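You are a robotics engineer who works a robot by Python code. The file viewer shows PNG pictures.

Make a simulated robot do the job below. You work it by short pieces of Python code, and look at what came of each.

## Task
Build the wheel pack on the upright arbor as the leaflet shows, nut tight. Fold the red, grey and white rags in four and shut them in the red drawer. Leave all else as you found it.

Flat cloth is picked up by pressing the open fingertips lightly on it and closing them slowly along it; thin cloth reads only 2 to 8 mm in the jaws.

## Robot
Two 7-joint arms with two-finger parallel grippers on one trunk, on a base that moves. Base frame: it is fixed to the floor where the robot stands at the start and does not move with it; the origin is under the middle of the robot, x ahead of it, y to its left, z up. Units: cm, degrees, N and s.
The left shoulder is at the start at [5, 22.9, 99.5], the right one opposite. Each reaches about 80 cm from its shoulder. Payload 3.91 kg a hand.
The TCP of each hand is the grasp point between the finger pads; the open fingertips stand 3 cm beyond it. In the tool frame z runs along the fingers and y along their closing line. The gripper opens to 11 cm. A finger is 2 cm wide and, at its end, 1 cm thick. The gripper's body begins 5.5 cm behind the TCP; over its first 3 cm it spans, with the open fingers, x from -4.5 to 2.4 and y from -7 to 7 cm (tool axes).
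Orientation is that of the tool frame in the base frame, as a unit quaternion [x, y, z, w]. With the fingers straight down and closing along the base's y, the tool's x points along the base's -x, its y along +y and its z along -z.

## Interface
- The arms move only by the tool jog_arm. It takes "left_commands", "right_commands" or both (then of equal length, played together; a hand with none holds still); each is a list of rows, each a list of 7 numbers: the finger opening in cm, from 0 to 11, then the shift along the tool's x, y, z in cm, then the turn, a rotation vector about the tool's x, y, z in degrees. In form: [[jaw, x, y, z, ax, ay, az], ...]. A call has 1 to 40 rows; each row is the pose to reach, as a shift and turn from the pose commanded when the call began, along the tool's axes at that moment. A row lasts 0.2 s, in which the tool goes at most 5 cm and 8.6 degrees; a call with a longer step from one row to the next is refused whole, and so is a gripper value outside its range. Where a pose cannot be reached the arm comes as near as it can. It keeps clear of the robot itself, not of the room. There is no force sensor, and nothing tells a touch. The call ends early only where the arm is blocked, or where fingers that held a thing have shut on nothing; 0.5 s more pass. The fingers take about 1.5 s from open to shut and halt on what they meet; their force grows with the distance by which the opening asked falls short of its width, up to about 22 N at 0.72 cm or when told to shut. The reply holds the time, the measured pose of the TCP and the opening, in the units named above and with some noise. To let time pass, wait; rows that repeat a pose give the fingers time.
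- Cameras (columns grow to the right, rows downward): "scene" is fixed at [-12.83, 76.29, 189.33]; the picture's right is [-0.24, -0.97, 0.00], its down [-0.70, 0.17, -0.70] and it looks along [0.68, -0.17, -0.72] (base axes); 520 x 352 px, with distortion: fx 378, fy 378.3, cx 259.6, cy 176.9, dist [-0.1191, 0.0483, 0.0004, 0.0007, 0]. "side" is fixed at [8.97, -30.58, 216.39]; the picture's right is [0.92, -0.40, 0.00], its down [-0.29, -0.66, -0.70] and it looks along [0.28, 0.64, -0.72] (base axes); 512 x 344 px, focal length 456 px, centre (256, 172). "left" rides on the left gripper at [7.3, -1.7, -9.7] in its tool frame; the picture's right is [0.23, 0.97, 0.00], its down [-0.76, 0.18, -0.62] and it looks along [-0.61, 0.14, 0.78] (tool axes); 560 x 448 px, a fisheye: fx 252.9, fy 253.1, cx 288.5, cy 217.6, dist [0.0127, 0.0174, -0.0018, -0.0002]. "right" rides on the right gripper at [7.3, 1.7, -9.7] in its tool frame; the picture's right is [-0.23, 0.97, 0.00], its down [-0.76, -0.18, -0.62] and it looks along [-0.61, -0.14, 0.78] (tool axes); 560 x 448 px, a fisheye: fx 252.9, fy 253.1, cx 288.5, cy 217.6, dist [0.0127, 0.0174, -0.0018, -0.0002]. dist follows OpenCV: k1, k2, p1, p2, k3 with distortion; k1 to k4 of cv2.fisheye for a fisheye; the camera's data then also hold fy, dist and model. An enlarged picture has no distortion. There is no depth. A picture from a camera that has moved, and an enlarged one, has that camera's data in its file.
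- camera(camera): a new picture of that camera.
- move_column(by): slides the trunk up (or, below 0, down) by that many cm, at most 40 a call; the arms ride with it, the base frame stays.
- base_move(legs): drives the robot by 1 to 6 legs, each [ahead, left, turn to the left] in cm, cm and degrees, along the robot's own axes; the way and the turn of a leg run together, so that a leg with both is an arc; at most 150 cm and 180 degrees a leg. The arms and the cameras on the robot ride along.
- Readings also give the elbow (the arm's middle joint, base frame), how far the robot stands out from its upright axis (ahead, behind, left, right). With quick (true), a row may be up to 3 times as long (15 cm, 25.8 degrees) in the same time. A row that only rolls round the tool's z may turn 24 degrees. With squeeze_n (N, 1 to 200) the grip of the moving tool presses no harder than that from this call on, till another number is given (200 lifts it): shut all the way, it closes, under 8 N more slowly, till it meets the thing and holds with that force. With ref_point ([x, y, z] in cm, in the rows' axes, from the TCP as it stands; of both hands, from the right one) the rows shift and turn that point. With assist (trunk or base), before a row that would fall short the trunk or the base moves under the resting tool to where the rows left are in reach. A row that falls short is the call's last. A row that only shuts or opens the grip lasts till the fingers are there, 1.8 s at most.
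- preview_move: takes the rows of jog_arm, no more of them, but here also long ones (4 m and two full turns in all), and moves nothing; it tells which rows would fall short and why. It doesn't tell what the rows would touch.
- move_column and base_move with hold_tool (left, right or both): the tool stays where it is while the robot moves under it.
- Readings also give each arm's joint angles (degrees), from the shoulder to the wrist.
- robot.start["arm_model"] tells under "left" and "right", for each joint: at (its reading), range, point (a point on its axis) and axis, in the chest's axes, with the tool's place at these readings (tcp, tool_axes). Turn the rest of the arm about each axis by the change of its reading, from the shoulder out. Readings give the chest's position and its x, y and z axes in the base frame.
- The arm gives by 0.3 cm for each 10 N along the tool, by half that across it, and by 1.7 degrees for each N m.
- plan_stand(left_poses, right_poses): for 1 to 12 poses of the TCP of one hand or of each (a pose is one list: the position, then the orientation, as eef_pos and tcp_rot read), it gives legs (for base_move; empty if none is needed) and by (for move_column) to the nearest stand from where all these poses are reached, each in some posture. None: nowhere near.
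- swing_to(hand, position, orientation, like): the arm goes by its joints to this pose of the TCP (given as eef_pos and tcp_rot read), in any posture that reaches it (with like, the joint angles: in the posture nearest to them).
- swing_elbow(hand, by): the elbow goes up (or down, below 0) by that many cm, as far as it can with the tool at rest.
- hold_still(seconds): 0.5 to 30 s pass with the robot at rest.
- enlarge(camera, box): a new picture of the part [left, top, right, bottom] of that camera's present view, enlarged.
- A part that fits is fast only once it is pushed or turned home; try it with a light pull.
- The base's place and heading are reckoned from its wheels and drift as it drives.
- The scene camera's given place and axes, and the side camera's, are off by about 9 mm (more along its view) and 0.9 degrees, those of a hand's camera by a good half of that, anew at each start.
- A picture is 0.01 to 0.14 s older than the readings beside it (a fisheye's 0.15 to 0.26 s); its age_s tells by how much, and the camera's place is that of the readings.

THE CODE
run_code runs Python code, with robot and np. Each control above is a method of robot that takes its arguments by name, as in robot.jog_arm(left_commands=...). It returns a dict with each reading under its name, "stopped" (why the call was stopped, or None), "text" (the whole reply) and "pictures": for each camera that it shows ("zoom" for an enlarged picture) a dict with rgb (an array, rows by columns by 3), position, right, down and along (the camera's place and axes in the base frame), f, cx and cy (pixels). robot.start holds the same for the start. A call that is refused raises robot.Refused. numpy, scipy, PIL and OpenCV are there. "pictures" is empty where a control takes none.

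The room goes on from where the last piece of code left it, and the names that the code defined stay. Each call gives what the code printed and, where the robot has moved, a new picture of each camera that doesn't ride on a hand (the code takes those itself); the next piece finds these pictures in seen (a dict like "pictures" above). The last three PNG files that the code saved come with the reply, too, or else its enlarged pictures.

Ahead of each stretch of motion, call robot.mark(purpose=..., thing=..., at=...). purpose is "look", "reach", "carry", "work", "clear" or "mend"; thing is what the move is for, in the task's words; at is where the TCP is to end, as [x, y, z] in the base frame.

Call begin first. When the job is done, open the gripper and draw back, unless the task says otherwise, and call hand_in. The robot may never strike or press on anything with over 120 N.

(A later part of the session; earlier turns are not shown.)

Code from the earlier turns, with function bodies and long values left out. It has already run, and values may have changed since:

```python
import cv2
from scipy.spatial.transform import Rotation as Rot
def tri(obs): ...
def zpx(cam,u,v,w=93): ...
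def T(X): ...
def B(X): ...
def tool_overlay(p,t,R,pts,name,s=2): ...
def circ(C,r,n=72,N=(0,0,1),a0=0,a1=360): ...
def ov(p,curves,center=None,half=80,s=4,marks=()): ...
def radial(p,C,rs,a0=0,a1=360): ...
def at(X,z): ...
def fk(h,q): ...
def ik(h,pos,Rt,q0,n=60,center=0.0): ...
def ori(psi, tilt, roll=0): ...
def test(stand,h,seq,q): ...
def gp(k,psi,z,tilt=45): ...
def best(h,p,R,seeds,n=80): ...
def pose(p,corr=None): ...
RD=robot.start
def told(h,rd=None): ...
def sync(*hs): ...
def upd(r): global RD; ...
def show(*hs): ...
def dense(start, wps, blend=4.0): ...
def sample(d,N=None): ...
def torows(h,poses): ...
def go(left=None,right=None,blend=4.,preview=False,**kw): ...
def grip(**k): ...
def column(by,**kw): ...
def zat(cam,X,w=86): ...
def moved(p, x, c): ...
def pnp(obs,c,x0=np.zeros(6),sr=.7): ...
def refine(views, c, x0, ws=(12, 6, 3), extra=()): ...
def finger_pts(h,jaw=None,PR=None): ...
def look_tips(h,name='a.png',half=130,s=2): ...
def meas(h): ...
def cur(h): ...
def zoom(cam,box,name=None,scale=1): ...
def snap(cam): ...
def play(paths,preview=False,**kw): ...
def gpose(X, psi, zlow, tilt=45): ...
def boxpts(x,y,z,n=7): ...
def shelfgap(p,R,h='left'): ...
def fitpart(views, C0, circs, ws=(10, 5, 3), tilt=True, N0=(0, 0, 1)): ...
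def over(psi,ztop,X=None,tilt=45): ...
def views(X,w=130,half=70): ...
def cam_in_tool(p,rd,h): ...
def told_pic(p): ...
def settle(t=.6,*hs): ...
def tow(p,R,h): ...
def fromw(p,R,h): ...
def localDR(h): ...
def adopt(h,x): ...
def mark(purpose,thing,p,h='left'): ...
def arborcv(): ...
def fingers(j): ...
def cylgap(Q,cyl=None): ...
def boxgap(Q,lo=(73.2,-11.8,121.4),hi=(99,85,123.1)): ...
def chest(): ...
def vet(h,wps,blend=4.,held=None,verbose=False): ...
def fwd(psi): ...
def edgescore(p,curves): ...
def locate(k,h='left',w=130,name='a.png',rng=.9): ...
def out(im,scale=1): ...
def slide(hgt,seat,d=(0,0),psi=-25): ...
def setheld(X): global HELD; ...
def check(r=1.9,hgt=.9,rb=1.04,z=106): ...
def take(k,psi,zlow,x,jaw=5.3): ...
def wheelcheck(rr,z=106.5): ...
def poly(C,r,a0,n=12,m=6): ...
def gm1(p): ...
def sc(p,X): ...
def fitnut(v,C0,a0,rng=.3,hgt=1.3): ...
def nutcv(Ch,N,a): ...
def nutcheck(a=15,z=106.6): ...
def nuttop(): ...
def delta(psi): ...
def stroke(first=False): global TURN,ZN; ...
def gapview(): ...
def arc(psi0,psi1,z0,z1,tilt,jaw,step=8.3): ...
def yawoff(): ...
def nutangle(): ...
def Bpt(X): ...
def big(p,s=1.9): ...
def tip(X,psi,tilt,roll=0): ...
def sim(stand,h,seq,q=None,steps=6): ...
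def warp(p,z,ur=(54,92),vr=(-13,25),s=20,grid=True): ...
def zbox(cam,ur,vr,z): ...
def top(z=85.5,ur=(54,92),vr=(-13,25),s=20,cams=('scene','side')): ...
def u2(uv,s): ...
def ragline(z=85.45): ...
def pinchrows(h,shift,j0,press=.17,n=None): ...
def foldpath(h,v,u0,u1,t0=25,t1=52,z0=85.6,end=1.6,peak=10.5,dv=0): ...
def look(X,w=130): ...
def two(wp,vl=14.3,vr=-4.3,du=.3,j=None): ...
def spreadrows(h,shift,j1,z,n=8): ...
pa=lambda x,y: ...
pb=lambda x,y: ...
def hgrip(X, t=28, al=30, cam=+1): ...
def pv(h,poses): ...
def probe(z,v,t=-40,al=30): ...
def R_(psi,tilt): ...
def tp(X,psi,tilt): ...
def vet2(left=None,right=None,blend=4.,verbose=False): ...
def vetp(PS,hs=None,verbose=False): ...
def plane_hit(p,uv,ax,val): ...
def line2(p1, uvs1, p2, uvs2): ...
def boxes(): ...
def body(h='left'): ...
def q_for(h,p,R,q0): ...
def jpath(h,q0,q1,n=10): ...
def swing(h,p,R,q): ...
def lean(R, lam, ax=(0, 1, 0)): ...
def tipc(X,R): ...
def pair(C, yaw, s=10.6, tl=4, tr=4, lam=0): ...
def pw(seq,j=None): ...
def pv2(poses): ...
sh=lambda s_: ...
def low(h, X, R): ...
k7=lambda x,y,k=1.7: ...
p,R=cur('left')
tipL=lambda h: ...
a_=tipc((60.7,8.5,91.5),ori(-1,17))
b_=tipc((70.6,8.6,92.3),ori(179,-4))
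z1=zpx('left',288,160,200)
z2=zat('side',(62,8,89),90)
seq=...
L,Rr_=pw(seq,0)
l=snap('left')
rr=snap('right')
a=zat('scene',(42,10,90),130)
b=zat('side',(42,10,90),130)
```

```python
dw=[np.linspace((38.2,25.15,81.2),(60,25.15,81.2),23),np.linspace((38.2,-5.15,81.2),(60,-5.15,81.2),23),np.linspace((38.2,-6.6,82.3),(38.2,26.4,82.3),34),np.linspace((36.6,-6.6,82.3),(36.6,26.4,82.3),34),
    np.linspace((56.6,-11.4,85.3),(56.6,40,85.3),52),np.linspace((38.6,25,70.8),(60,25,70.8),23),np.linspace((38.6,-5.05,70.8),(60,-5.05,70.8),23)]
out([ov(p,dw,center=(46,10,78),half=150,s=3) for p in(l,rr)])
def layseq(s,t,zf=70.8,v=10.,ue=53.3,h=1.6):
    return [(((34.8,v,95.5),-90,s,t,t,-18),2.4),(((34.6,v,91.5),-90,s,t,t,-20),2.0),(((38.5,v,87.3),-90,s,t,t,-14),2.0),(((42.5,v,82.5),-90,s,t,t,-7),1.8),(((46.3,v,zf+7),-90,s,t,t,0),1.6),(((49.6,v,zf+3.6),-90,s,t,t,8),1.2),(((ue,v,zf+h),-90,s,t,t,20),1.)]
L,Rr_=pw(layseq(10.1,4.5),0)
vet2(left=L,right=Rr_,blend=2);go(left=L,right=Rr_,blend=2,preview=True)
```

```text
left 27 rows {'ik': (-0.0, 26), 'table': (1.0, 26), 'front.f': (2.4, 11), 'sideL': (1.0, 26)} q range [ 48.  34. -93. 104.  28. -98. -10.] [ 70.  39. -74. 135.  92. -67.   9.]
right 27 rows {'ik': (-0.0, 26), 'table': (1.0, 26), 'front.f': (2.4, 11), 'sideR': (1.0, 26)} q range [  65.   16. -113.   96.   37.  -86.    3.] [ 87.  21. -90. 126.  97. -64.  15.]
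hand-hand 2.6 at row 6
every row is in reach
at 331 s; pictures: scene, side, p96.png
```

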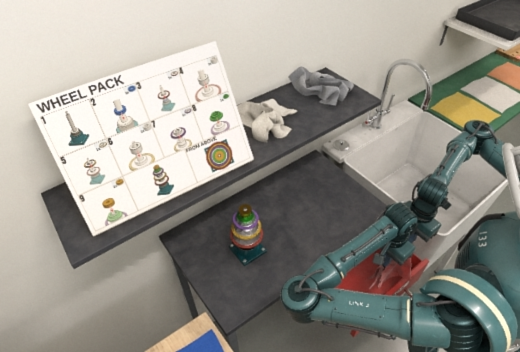

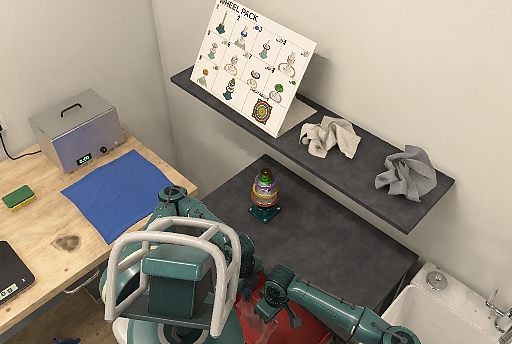

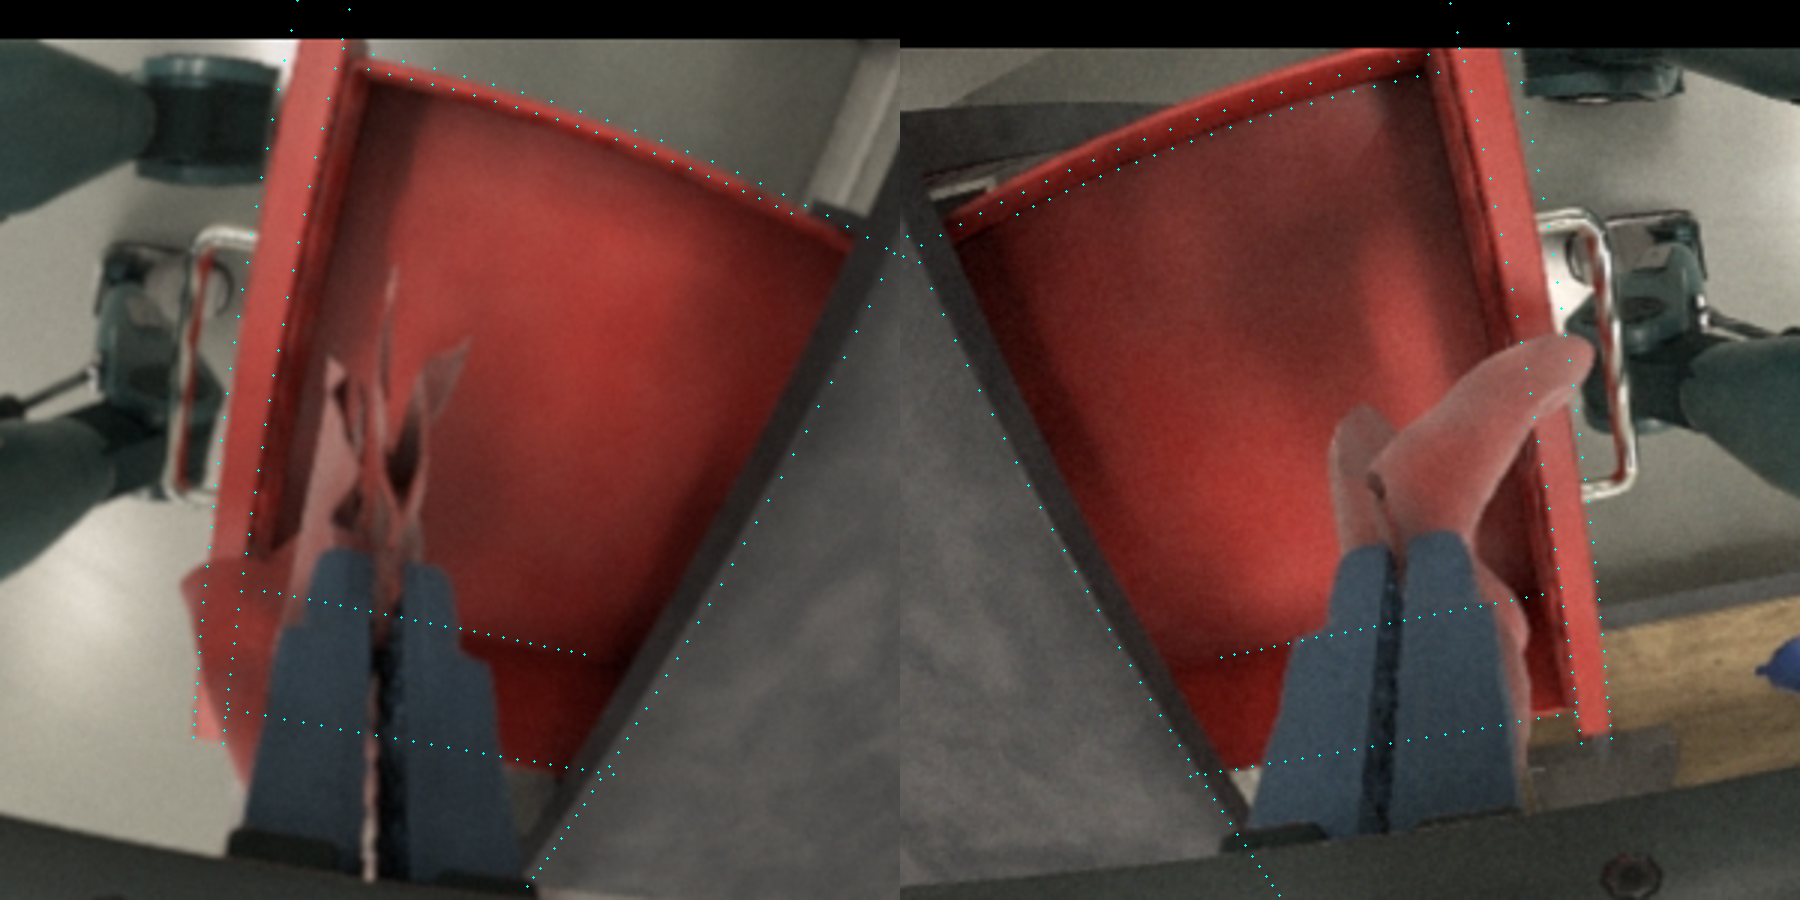

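```python
adopt('left',[-.3,.4,0]);adopt('right',[-.15,.6,0])
L,Rr_=pw(layseq(9.9,4.7),0)
vet2(left=L,right=Rr_,blend=2)
mark('carry','red rag',L[-1][0])
go(left=L,right=Rr_,blend=2)
l=snap('left');rr=snap('right');out([big(l,1.7),big(rr,1.7)])
a=zat('scene',(47,10,74),120);b=zat('side',(47,10,74),120);out([big(a,1.85),big(b,1.85)])
```

```text
left 27 rows {'ik': (-0.0, 26), 'table': (1.0, 26), 'front.f': (2.4, 11), 'sideL': (1.0, 26)} q range [ 49.  33. -93. 103.  29. -98. -10.] [ 70.  38. -74. 135.  92. -67.   9.]
right 27 rows {'ik': (-0.0, 26), 'table': (1.0, 26), 'front.f': (2.4, 11), 'sideR': (1.0, 26)} q range [  64.   17. -112.   97.   37.  -85.    2.] [ 87.  22. -90. 126.  97. -63.  15.]
hand-hand 2.5 at row 13
left t=336.6 at [52.28 15.21 75.17] off [ 0.01  0.02 -0.04] rot off [ 0.02 -0.02 -0.28] jaw 0.36 q [ 49.  33. -93. 103.  29. -67.  -6.] elbow [ 38.  45. 102.]
right t=336.6 at [52.25  4.75 75.19] off [-0.02 -0.05 -0.02] rot off [-0.02  0.12 -0.11] jaw 0.22 q [  64.   17. -112.   97.   37.  -64.   10.] elbow [ 44. -24. 106.]
at 337 s; pictures: scene, side, p97.png, p98.png
```

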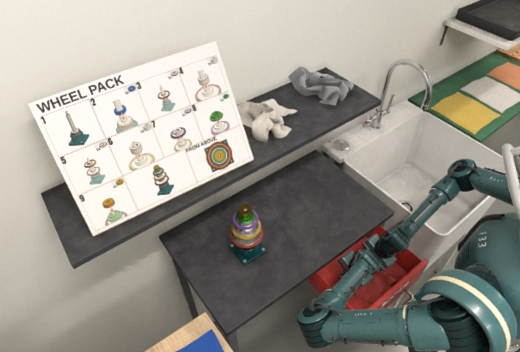

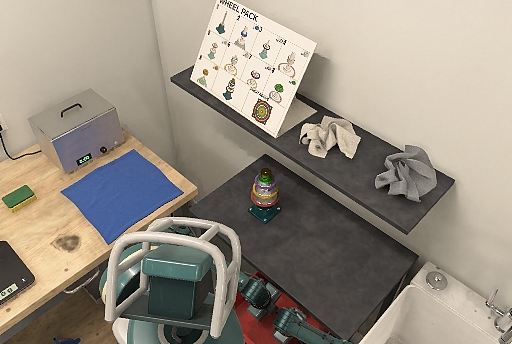

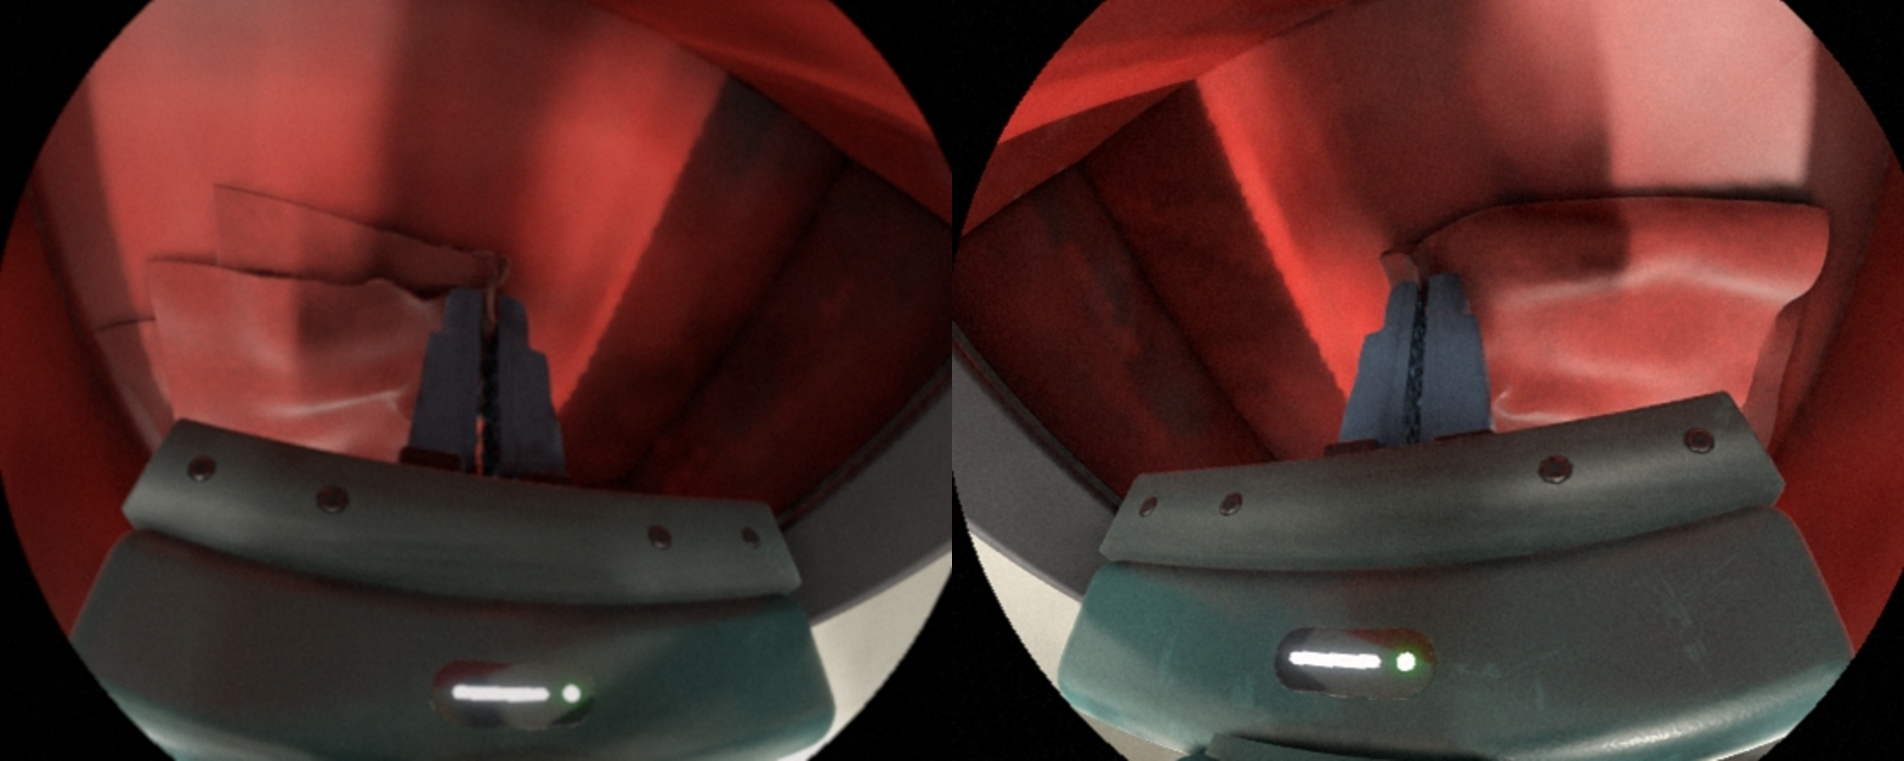

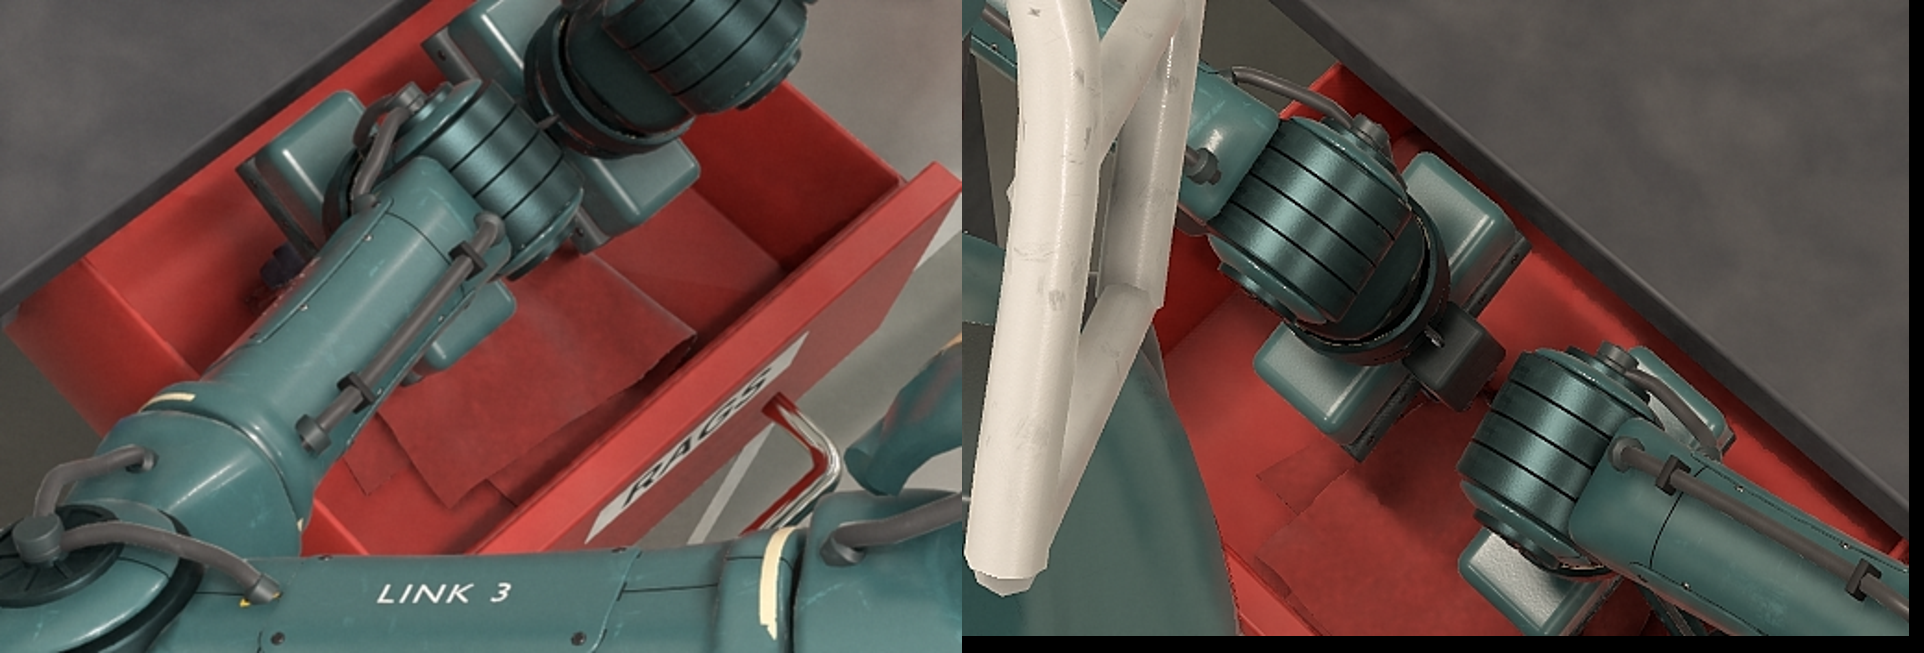

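```python
def enh(im,lo=1,hi=99.5):
    g=cv2.cvtColor(im,cv2.COLOR_RGB2LAB);g[...,0]=cv2.createCLAHE(4.,(4,4)).apply(g[...,0]);return cv2.cvtColor(g,cv2.COLOR_LAB2RGB)
out([enh(warp(p,71.2,(36,62),(-4,24),22)) for p in(l,rr,a,b)])
z1=zpx('left',160,170,260);z2=zpx('right',400,170,260);out([enh(big(z1,1.7)),enh(big(z2,1.7))])
```

```text
at 337 s; pictures: p99.png, p100.png
```

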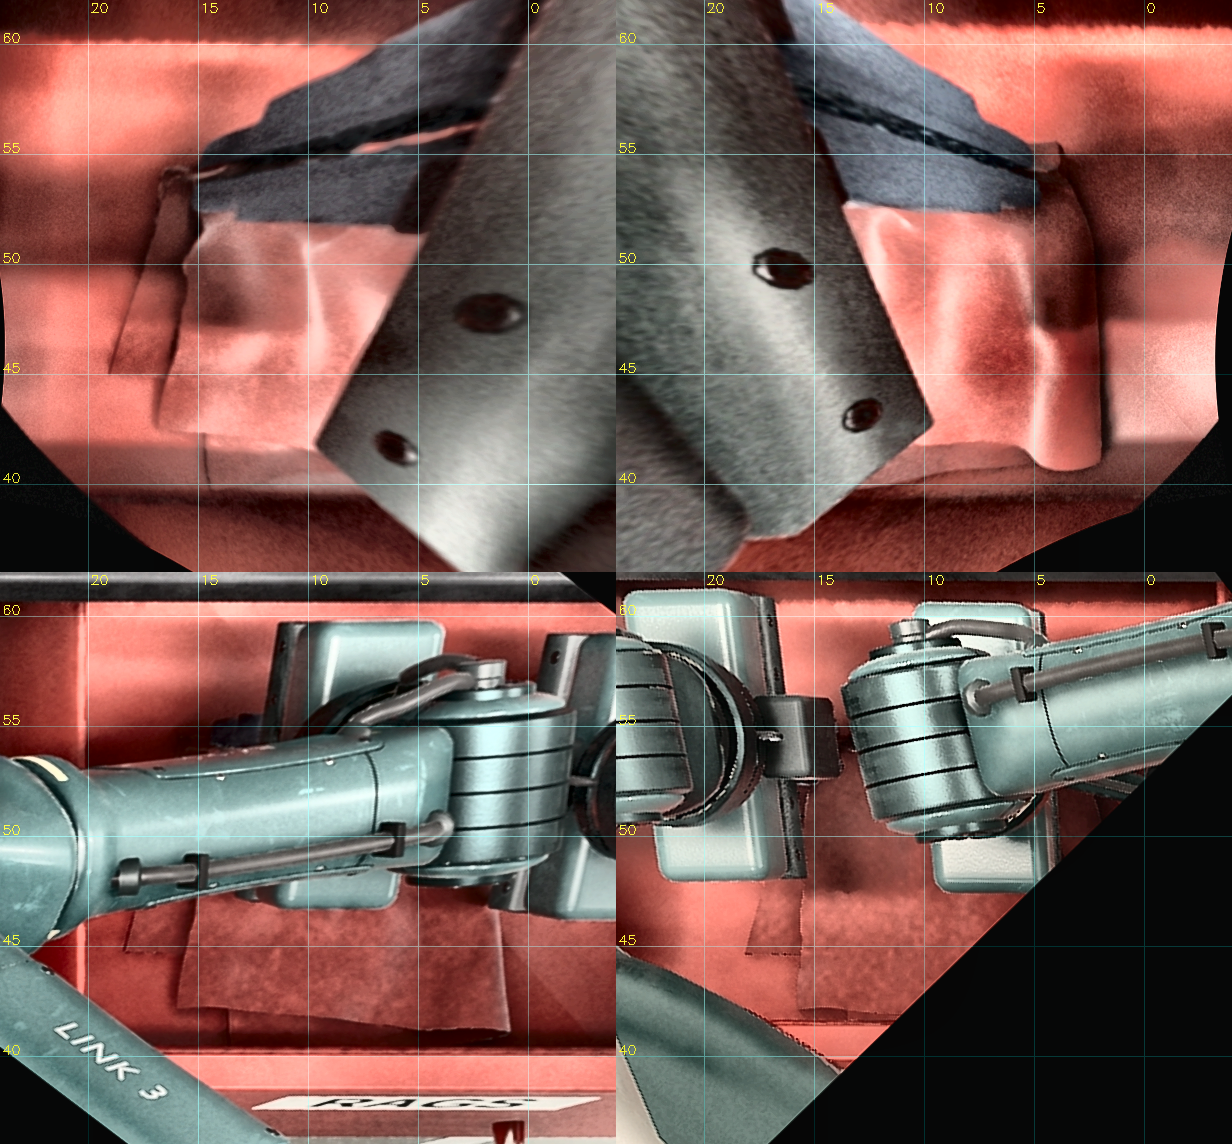

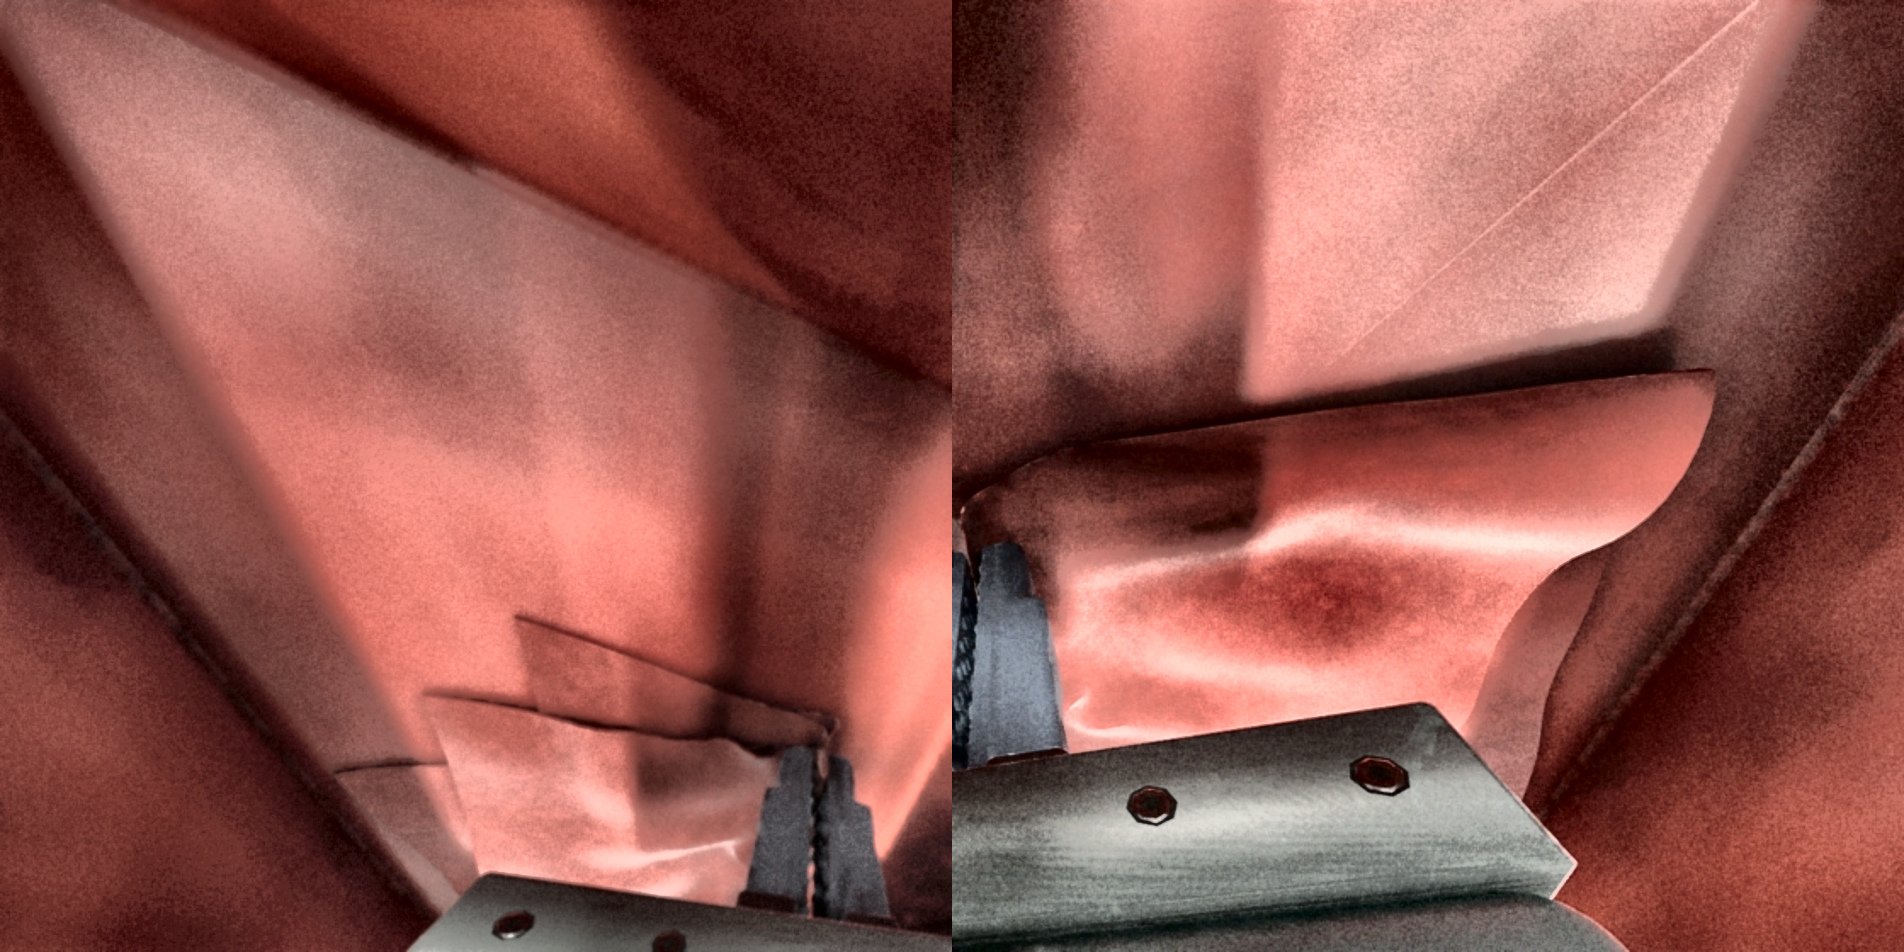

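```python
def frame(f,xh):
    f=np.array(f,float);f/=np.linalg.norm(f);x=np.array(xh,float);x-=f*(x@f);x/=np.linalg.norm(x);return np.c_[x,np.cross(f,x),f]
def fdir(yaw,pitch): return fwd(yaw)*np.cos(np.radians(pitch))-np.array([0,0,np.sin(np.radians(pitch))])
def rollR(R,a): return R@Rot.from_euler('z',a,degrees=True).as_matrix()
st=(12.3,6.5,120)
qL=np.array(RD['left_joint angles']);qR=np.array(RD['right_joint angles'])
def hang(h,u,z,lam,tilt=35,vc=7,s=25.2,rl=0):
    sg=1 if h=='left' else -1
    return tipc((u,vc+sg*s/2,z),rollR(lean(ori(-90*sg,tilt),lam),rl))
print('right: clamp P, hang, S-lay')
RP=frame(fdir(15,25),(0,-1,0))
sim(st,'right',[('table',pair((65.6,10.2,87),-45,10,5,5,5)[1]),('up',tipc((55,0,95),lean(ori(90,10),35))),('P',tipc((55.5,3.5,84.8),RP)),('lift',tipc((53,3,102),lean(ori(90,20),25))),('hang',hang('right',52,108,0)),('drag',hang('right',79,96,45)),('back',hang('right',60.5,87,60))],qR)
for name,r0,r1 in(('camera in first',180,0),('camera out first',0,-180)):
    print('left',name)
    RQ=frame(fdir(-15,25),(0,1,0));sg=1
    sq=[('table',pair((65.6,10.2,87),-45,10,5,5,5)[0])]
    if r0: sq+=[('up',tipc((55,20,95),rollR(lean(ori(-90,10),35),-90))),('Q',tipc((55.5,10.3,84.8),rollR(RQ,180)))];rs=(-180,-90,0)
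    else: sq+=[('up',tipc((55,20,95),lean(ori(-90,10),35))),('Q',tipc((55.5,10.3,84.8),RQ))];rs=(0,90,180)
    sq+=[('lift',tipc((53,13,102),rollR(lean(ori(-90,20),25),rs[0]))),('half',hang('left',52,106,10,s=18,rl=rs[1])),('hang',hang('left',52,108,0,rl=rs[2])),('drag',hang('left',79,96,45,rl=rs[2])),('back',hang('left',60.5,87,60,rl=rs[2]))]
    sim(st,'left',sq,qL)
```

```text
right: clamp P, hang, S-lay
right  table     [  84.    2. -103.   51.   94.  -72.  -86.] err 0.0 elbow [ 48. -16. 116.] shelf 8.8
right  up        [  93.   35. -110.  131.   43.  -71.   14.] err 0.0 elbow [ 44. -33. 121.] shelf 24.5
right  P         [  70.   22. -127.  117.  -16.  -84.   33.] err 0.0 elbow [ 44. -27. 109.] shelf 30.3
right  lift      [ 105.   38. -104.  130.   69.  -60.    5.] err 0.0 elbow [ 42. -34. 126.] shelf 20.9
right  hang      [104.  60. -95. 117. 120. -64. -37.] err 0.0 elbow [ 34. -42. 124.] shelf 15.6
right  drag      [ 80.  40. -95.  77.  99. -23. -77.] err 0.0 elbow [ 42. -35. 116.] shelf 11.0
right  back      [ 27.  56. -64. 114.   0. -19. -18.] err 0.0 elbow [ 27. -41. 104.] shelf 30.5
left camera in first
left   table     [ 61.  24. -71.  92.  58. -89.  16.] err 0.0 elbow [ 43.  41. 106.] shelf 14.2
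left   up        [ 45.  49. -59. 135.  36. -85.  69.] err 0.0 elbow [ 33.  52. 105.] shelf 25.6
left   Q         [ -2.  20. -48. 118. -33. -51. 147.] err 0.0 elbow [18. 39. 90.] shelf 35.9
left   lift      [  38.   18.  -31.  132.   43. -114.  147.] err 0.0 elbow [37. 38. 97.] shelf 20.9
left   half      [  44.   34.  -24.  125.   81. -101.   62.] err 0.0 elbow [ 37.  46. 103.] shelf 19.1
left   hang      [  49.   38.  -22.  117.   93. -106.  -27.] err 0.0 elbow [ 37.  48. 105.] shelf 15.6
left   drag      [ 45.  24. -29.  77.  62. -59. -87.] err 0.0 elbow [ 39.  41. 101.] shelf 9.9
left   back      [ -1.  37. -23. 114.  45. -31. -85.] err 0.0 elbow [19. 47. 95.] shelf 30.5
left camera out first
left   table     [ 61.  24. -71.  92.  58. -89.  16.] err 0.0 elbow [ 43.  41. 106.] shelf 14.2
left   up        [ 63.  53. -79. 135.  39. -78. -11.] err 0.0 elbow [ 36.  53. 111.] shelf 24.5
left   Q         [ 42.  34. -96. 118. -28. -73.   7.] err 0.0 elbow [ 35.  45. 100.] shelf 35.9
left   lift      [ 70.  43. -67. 132.  63. -83. -11.] err 0.0 elbow [ 40.  49. 113.] shelf 20.9
left   half      [  73.   56.  -63.  125.   96.  -70. -117.] err 0.0 elbow [ 35.  54. 116.] shelf 13.0
left   hang      [  47.   34.  -19.  117.   91. -110. -171.] err 12.4 elbow [ 38.  46. 104.] shelf 15.6
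left   drag      [  71.   41.  -81.   77.   91.  -30. -171.] err 30.1 elbow [ 41.  48. 112.] shelf 9.9
left   back      [  46.   60.  -86.  114.  -23.  -20. -166.] err 0.0 elbow [ 30.  55. 108.] shelf 30.5
at 337 s; pictures: none, as the robot has not moved
```

```python
def pair(C,yaw,s=10.6,tl=4,tr=4,lam=0):
    # C: middle between the fingertips; yaw 0: left near/right far, -90: side by side; lam: lean along the direction of laying
    d=fwd(yaw)*s/2;ax=-fwd(yaw)
    return tipc(np.array(C)-d,lean(ori(yaw,tl),lam,ax)),tipc(np.array(C)+d,lean(ori(yaw+180,tr),lam,ax))
seq=[(((50.3,10,75.5),-90,9.9,4.7,4.7,10),2.),(((47.5,10,84),-90,9.9,4.7,4.7,0),3.),(((47.5,6,93),-72,9.9,5,5,0),3.4),(((51,0,96),-46,9.9,7,4,0),3.),(((56.5,4,94),-45,9.9,9,3,0),2.4),(((61.3,8.3,89.8),-45,9.9,12,0,3),2.),(((65.8,12.4,87.0),-45,9.9,14,-2,8),1.6)]
L,Rr_=pw(seq,0)
vet2(left=L,right=Rr_,blend=3);go(left=L,right=Rr_,blend=3,preview=True)
```

```text
left 26 rows {'ik': (-0.0, 25), 'table': (1.1, 0), 'table.f': (1.3, 25), 'sideL': (1.5, 0)} q range [  49.   15.  -93.  100.   32. -103.  -10.] [ 67.  36. -73. 122.  70. -68.  46.]
right 26 rows {'ik': (-0.0, 25), 'table': (1.1, 0), 'table.f': (1.5, 25), 'sideR': (1.5, 0)} q range [  65.    2. -112.   58.   40.  -84.  -78.] [ 90.  34. -94. 115.  92. -64.   9.]
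hand-hand 2.4 at row 6
every row is in reach
at 337 s; pictures: scene, side
```

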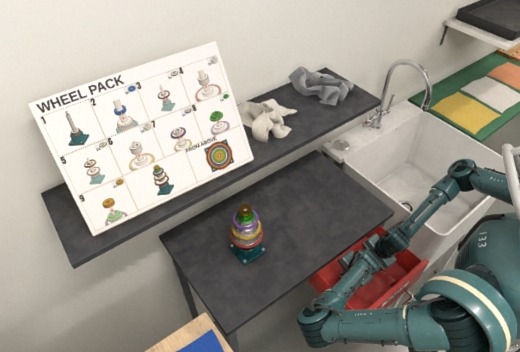

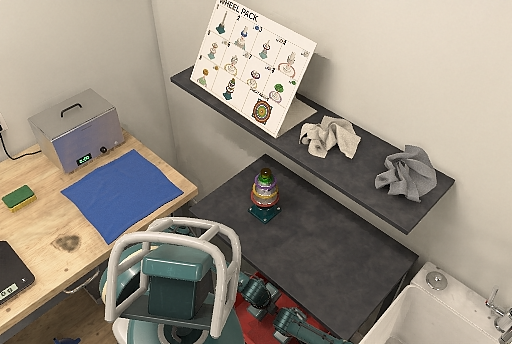

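```python
seq[-1]=(((65.3,11.9,87.1),-45,9.9,14,-2,8),1.6)
L,Rr_=pw(seq,0)
mark('mend','red rag',L[-1][0])
go(left=L,right=Rr_,blend=3)
l=snap('left');rr=snap('right');out([big(l,1.7),big(rr,1.7)])
a=zat('scene',(57,9,85),80);b=zat('side',(57,9,85),100);out([big(a,1.85),big(b,1.85)])
out([warp(p,85.6,(48,76),(-6,24),20) for p in(l,rr,b)])
```

```text
left t=342.1 at [61.06 15.71 89.92] off [ 0.06  0.09 -0.06] rot off [-0.23  0.16 -0.09] jaw 0.36 q [ 64.  33. -79. 101.  56. -81.  23.] elbow [ 42.  44. 108.]
right t=342.1 at [68.47  8.18 90.07] off [0.04 0.   0.  ] rot off [ 0.05 -0.1  -0.07] jaw 0.22 q [ 81.   4. -96.  60.  81. -72. -77.] elbow [ 48. -17. 115.]
at 342 s; pictures: scene, side, p101.png, p102.png, p103.png
```

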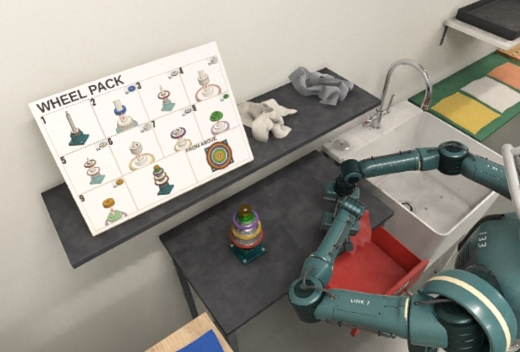

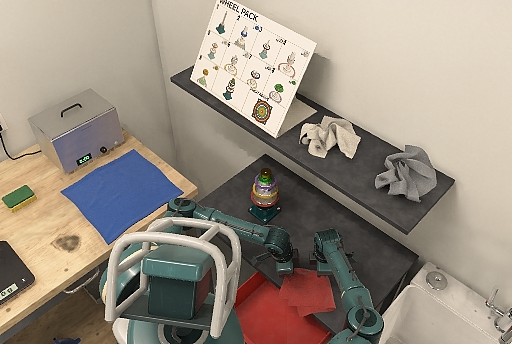

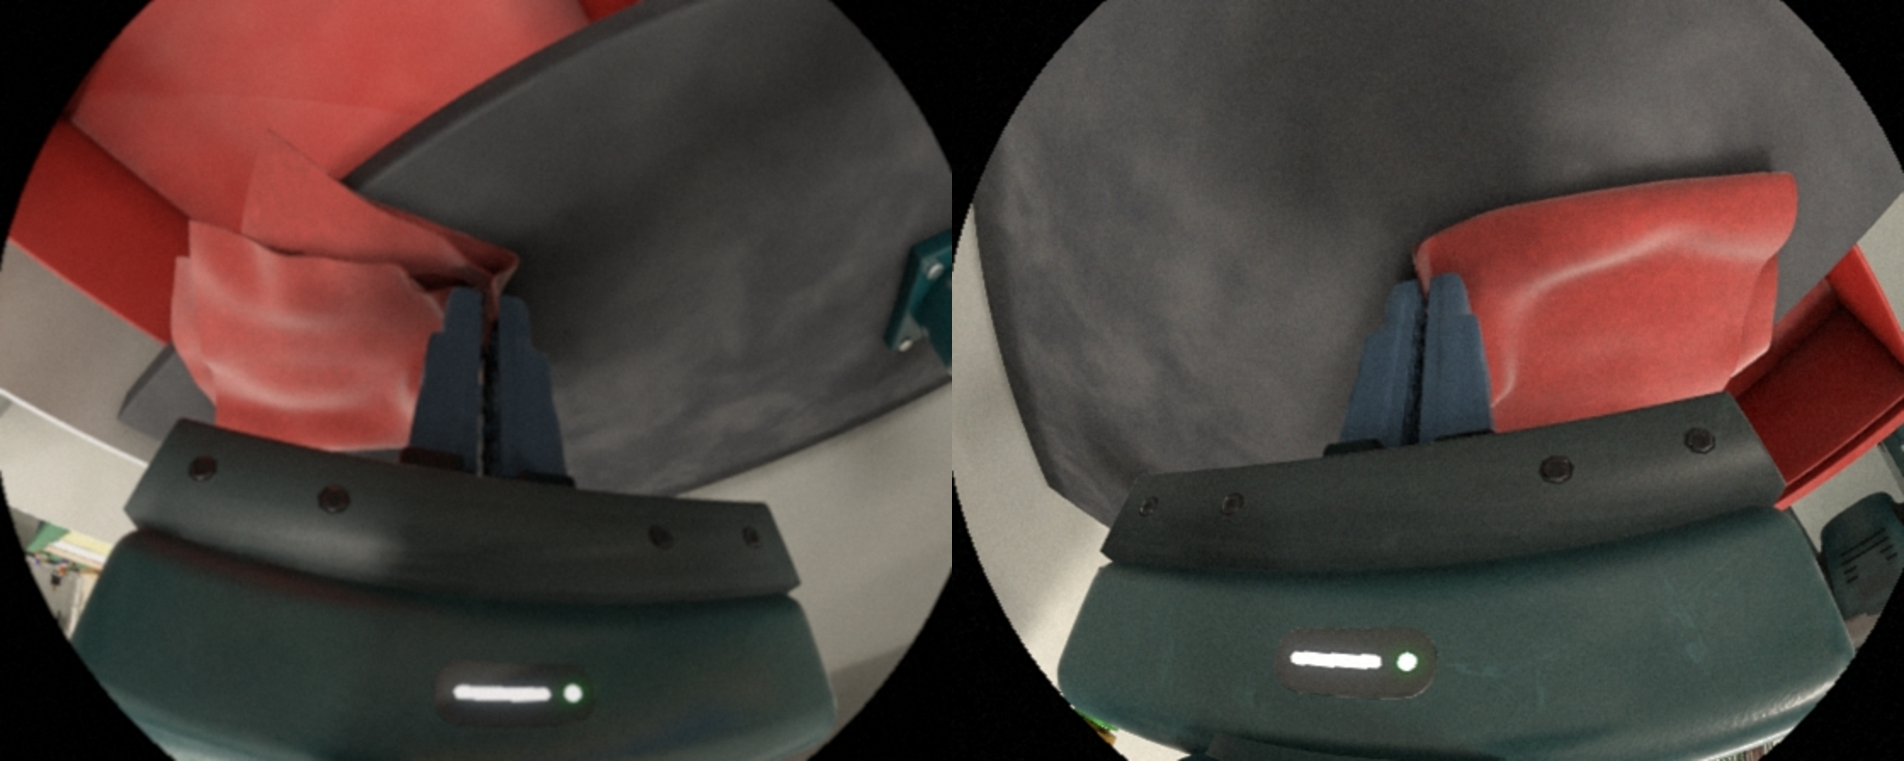

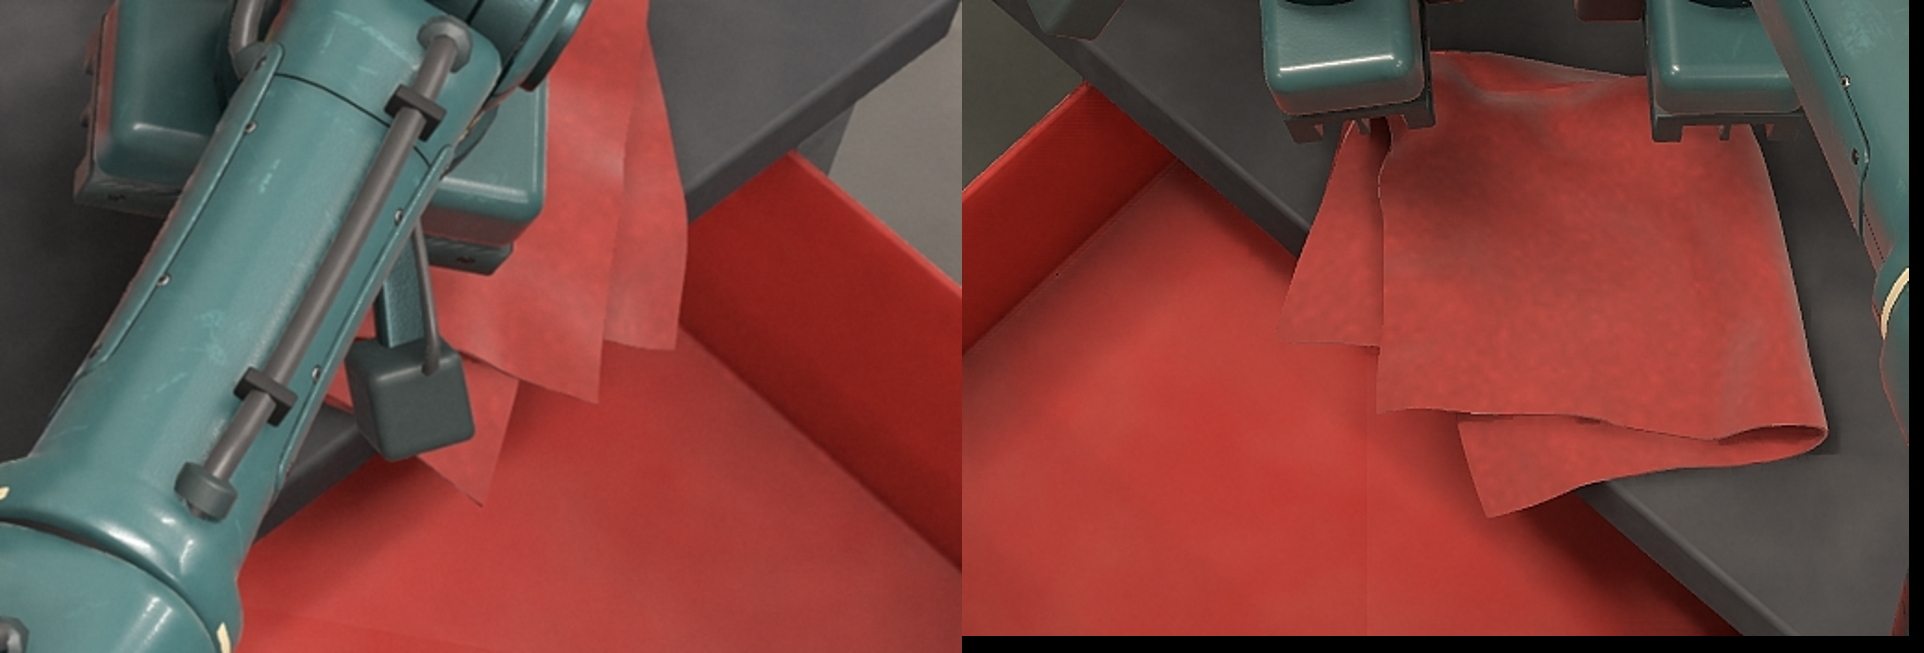

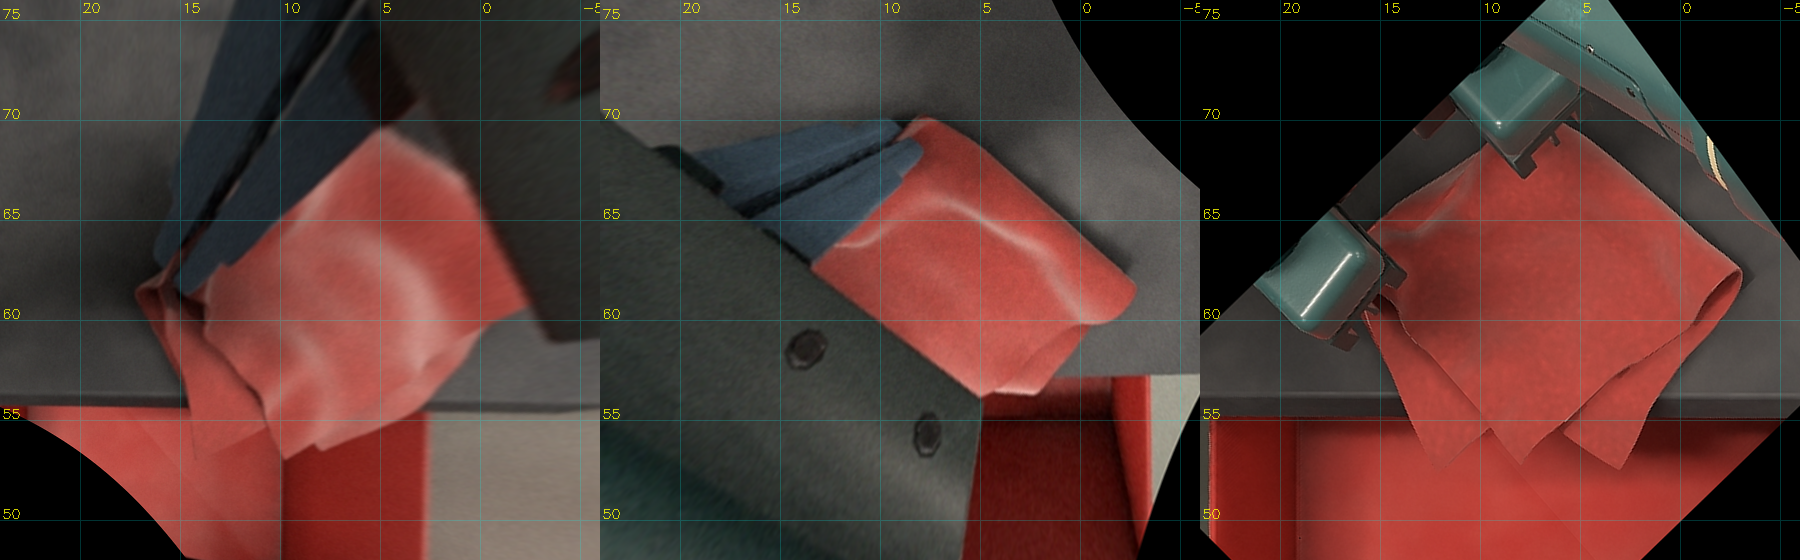

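```python
for n,s_,d_ in(('Q',(484,505),(1277,342)),('O',(598,403),(1378,412)),('P',(677,350),(1488,518))):
    print(n,tri([(a,pa(*s_)),(b,pb(*d_))]))
def curve3(p1,poly1,p2,poly2,n=200):
    # points of poly1 (in p1) lifted to 3D where their rays meet the curve poly2 (in p2)
    poly2=np.array(poly2,float);d=np.r_[0,np.cumsum(np.linalg.norm(np.diff(poly2,axis=0),axis=1))];s=np.linspace(0,d[-1],n)
    uv2=np.c_[np.interp(s,d,poly2[:,0]),np.interp(s,d,poly2[:,1])];res=[]
    for uv in poly1:
        c=[tri([(p1,uv),(p2,x)]) for x in uv2];k=np.argmin([x[1].sum() for x in c]);res.append(np.r_[c[k][0],c[k][1].sum()])
    return np.array(res)
print(curve3(a,[pa(*x) for x in((681,300),(687,250),(687,215),(680,170))],b,[pb(*x) for x in((1488,518),(1540,503),(1580,488),(1640,473),(1700,468))]))
print(curve3(a,[pa(*x) for x in((640,347),(610,342))],b,[pb(*x) for x in((1488,518),(1458,423),(1440,380))]))
print(curve3(a,[pa(*x) for x in((500,445),(517,382))],b,[pb(*x) for x in((1277,342),(1378,346),(1430,348))]))
print(curve3(a,[pa(*x) for x in((450,482),(425,463))],b,[pb(*x) for x in((1277,342),(1305,250),(1340,140))]))
```

```text
Q (array([53.09, 12.6 , 83.97]), array([0.02, 0.02]))
O (array([53.13,  8.2 , 84.91]), array([0.02, 0.02]))
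P (array([53.66,  3.73, 82.91]), array([0.03, 0.03]))
[[54.44  2.9  83.73  0.01]
 [55.18  2.08 84.66  0.01]
 [55.83  1.5  85.17  0.01]
 [56.91  0.68 85.5   0.  ]]
[[54.25  4.71 83.21  0.  ]
 [54.7   5.61 83.73  0.  ]]
[[53.93 11.19 84.57  0.01]
 [54.88  9.64 85.16  0.  ]]
[[54.03 13.01 84.31  0.02]
 [54.75 13.33 84.68  0.01]]
at 342 s; pictures: none, as the robot has not moved
```

```python
def clampposes(X,R,j=5.5,under=4.1,depth_u=55.9):
    # X: fingertip middle when shut; the open pose has the lower fingertip at depth_u, `under` below X
    up=R[:,1]*np.sign(R[2,1]);lowtip=np.array([X[0]+(depth_u-X[0]),X[1],X[2]-under]);c=lowtip+up*j/2
    return tipc(c,R)[0],tipc(X,R)[0]
RP=frame(fdir(10,20),(0,-1,0));RQ=frame(fdir(-27,20),(0,-1,0))
XP=np.array([55.6,3.6,85.75]);XQ=np.array([55.45,11.9,85.75])
oP,cP=clampposes(XP,RP,depth_u=55.7);oQ,cQ=clampposes(XQ,RQ,under=3.5,depth_u=55.5)
pl,Rl=cur('left');pr,Rr=cur('right')
dd=np.array([.6,0,-.2])
wL=[(pl+dd,Rl,0,1.),(pl+dd+[.2,.2,.3],Rl,2.4,.15),(pl+dd+[-1,1,5.5],Rl,3,3),(*tipc((55,20,95),ori(-10,35)),4.5,4),(*tipc((49.5,16,87.5),frame(fdir(-25,27),(-.3,-1,-.3))),5.5,4),(oQ-4*RQ[:,2]*[1,1,0],RQ,5.5,2.5)]
wR=[(pr+dd,Rr,0,1.),(pr+dd+[.2,.2,.3],Rr,2.4,.15),(pr+dd+[-1,-1,5.5],Rr,3,3),(*tipc((58,-2,95),lean(ori(100,10),30)),4.5,4),(*tipc((50.5,1,87.5),frame(fdir(12,27),(0,-1,0))),5.5,4),(oP-4*RP[:,2]*[1,1,0],RP,5.5,2.5)]
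bl=[0,0,3,4,2]
vet2(left=wL+[(oQ,RQ,5.5,1.5),(cQ,RQ,0,.8)],right=wR+[(oP,RP,5.5,1.5),(cP,RP,0,.8)],blend=bl+[0,0])
print(robot.preview_move(left_commands=torows('left',[w[:3] for w in wL]+[(oQ,RQ,5),(cQ,RQ,0)]),right_commands=torows('right',[w[:3] for w in wR]+[(oP,RP,5),(cP,RP,0)]))['text'])
```

```text
left 32 rows {'ik': (-0.0, 31), 'table.f': (0.7, 30), 'front': (2.5, 26)} q range [  2.  32. -79. 100. -37. -88.  22.] [ 68.  55. -56. 140.  60. -39. 168.]
right 32 rows {'ik': (-0.0, 31), 'table.f': (0.7, 30), 'front': (1.5, 24), 'sideR': (3.4, 27)} q range [  55.    3. -119.   57.  -28.  -94.  -79.] [ 86.  40. -94. 134.  83. -71.  24.]
hand-hand 2.9 at row 0
every row is in reach
at 342 s; pictures: scene, side
```

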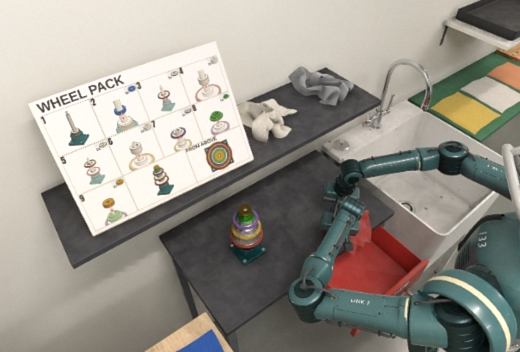

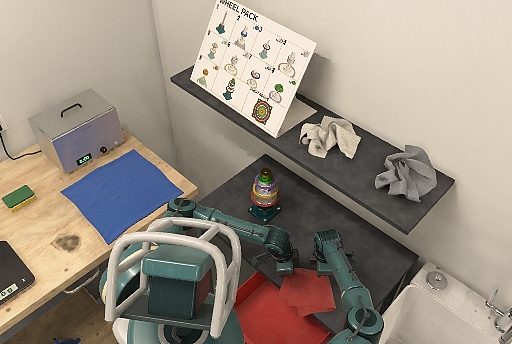

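```python
RP=frame(fdir(10,25),(0,-1,0));RQ=frame(fdir(-27,24),(0,-1,0))
oP,cP=clampposes(XP,RP,depth_u=55.6,under=4.0);oQ,cQ=clampposes(XQ,RQ,under=3.4,depth_u=55.4)
mark('mend','red rag',oQ)
go(left=[(pl+dd,Rl,0,1.)],right=[(pr+dd,Rr,0,1.)])
grip(left=2.6,right=2.6)
wL=[(pl+dd+[-.3,.3,5.5],Rl,3,3),(*tipc((55,20,95),ori(-10,35)),4.5,4),(*tipc((50,15.5,88),frame(fdir(-25,30),(-.3,-1,-.3))),5.5,4),(oQ-3.8*RQ[:,2]*[1,1,0],RQ,5.5,2.5)]
wR=[(pr+dd+[-.3,-.3,5.5],Rr,3,3),(*tipc((58,-2,95),lean(ori(100,10),30)),4.5,4),(*tipc((51,1.5,88),frame(fdir(12,31),(0,-1,0))),5.5,4),(oP-3.6*RP[:,2]*[1,1,0],RP,5.5,2.5)]
vet2(left=wL,right=wR,blend=[2.5,4,2])
go(left=wL,right=wR,blend=[2.5,4,2])
l=snap('left');rr=snap('right');out([big(l,1.7),big(rr,1.7)])
a=zat('scene',(55,8,85),80);b=zat('side',(55,8,85),100)
out([cv2.resize(ov(p,finger_pts('left')+finger_pts('right'),s=2),None,fx=.925,fy=.925,interpolation=cv2.INTER_AREA) for p in(a,b)])
```

```text
left t=342.9 at [61.62 15.6  89.76] off [ 0.02 -0.02 -0.02] rot off [-0.21  0.16 -0.21] jaw 0.36 q [ 64.  32. -79.  99.  56. -80.  22.] elbow [ 42.  44. 108.]
right t=342.9 at [68.99  8.14 89.98] off [-0.04 -0.04  0.11] rot off [ 0.05 -0.1  -0.07] jaw 0.22 q [ 80.   4. -96.  58.  81. -72. -78.] elbow [ 48. -16. 114.]
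left t=343.6 at [61.7  15.69 89.78] off [ 0.1   0.06 -0.  ] rot off [-0.21  0.16 -0.21] jaw 2.54 q [ 64.  32. -79. 100.  56. -80.  22.] elbow [ 42.  44. 108.]
right t=343.6 at [69.01  8.09 89.82] off [-0.02 -0.09 -0.05] rot off [ 0.05 -0.1  -0.07] jaw 2.62 q [ 80.   4. -96.  58.  81. -72. -78.] elbow [ 48. -16. 114.]
left 25 rows {'ik': (-0.0, 24), 'table.f': (2.1, 0), 'front': (3.5, 24)} q range [  4.  32. -79. 101. -28. -87.  22.] [ 68.  53. -56. 140.  60. -42. 164.]
right 25 rows {'ik': (-0.0, 24), 'table.f': (1.7, 0), 'front': (2.7, 24)} q range [  57.    4. -117.   59.  -21.  -92.  -78.] [ 86.  40. -94. 134.  83. -71.  23.]
hand-hand 3.1 at row 0
left t=349.1 at [51.12 14.73 85.96] off [ 0.03  0.01 -0.07] rot off [ 0.09  0.2  -0.15] jaw 5.54 q [ -2.  37. -48. 123. -24. -39. 154.] elbow [18. 47. 94.]
right t=349.1 at [50.97  2.53 85.53] off [ 0.08 -0.04  0.03] rot off [-0.21  0.3   0.24] jaw 5.45 q [  58.   24. -117.  118.  -20.  -91.   23.] elbow [ 41. -28. 104.]
at 349 s; pictures: scene, side, p104.png, p105.png
```

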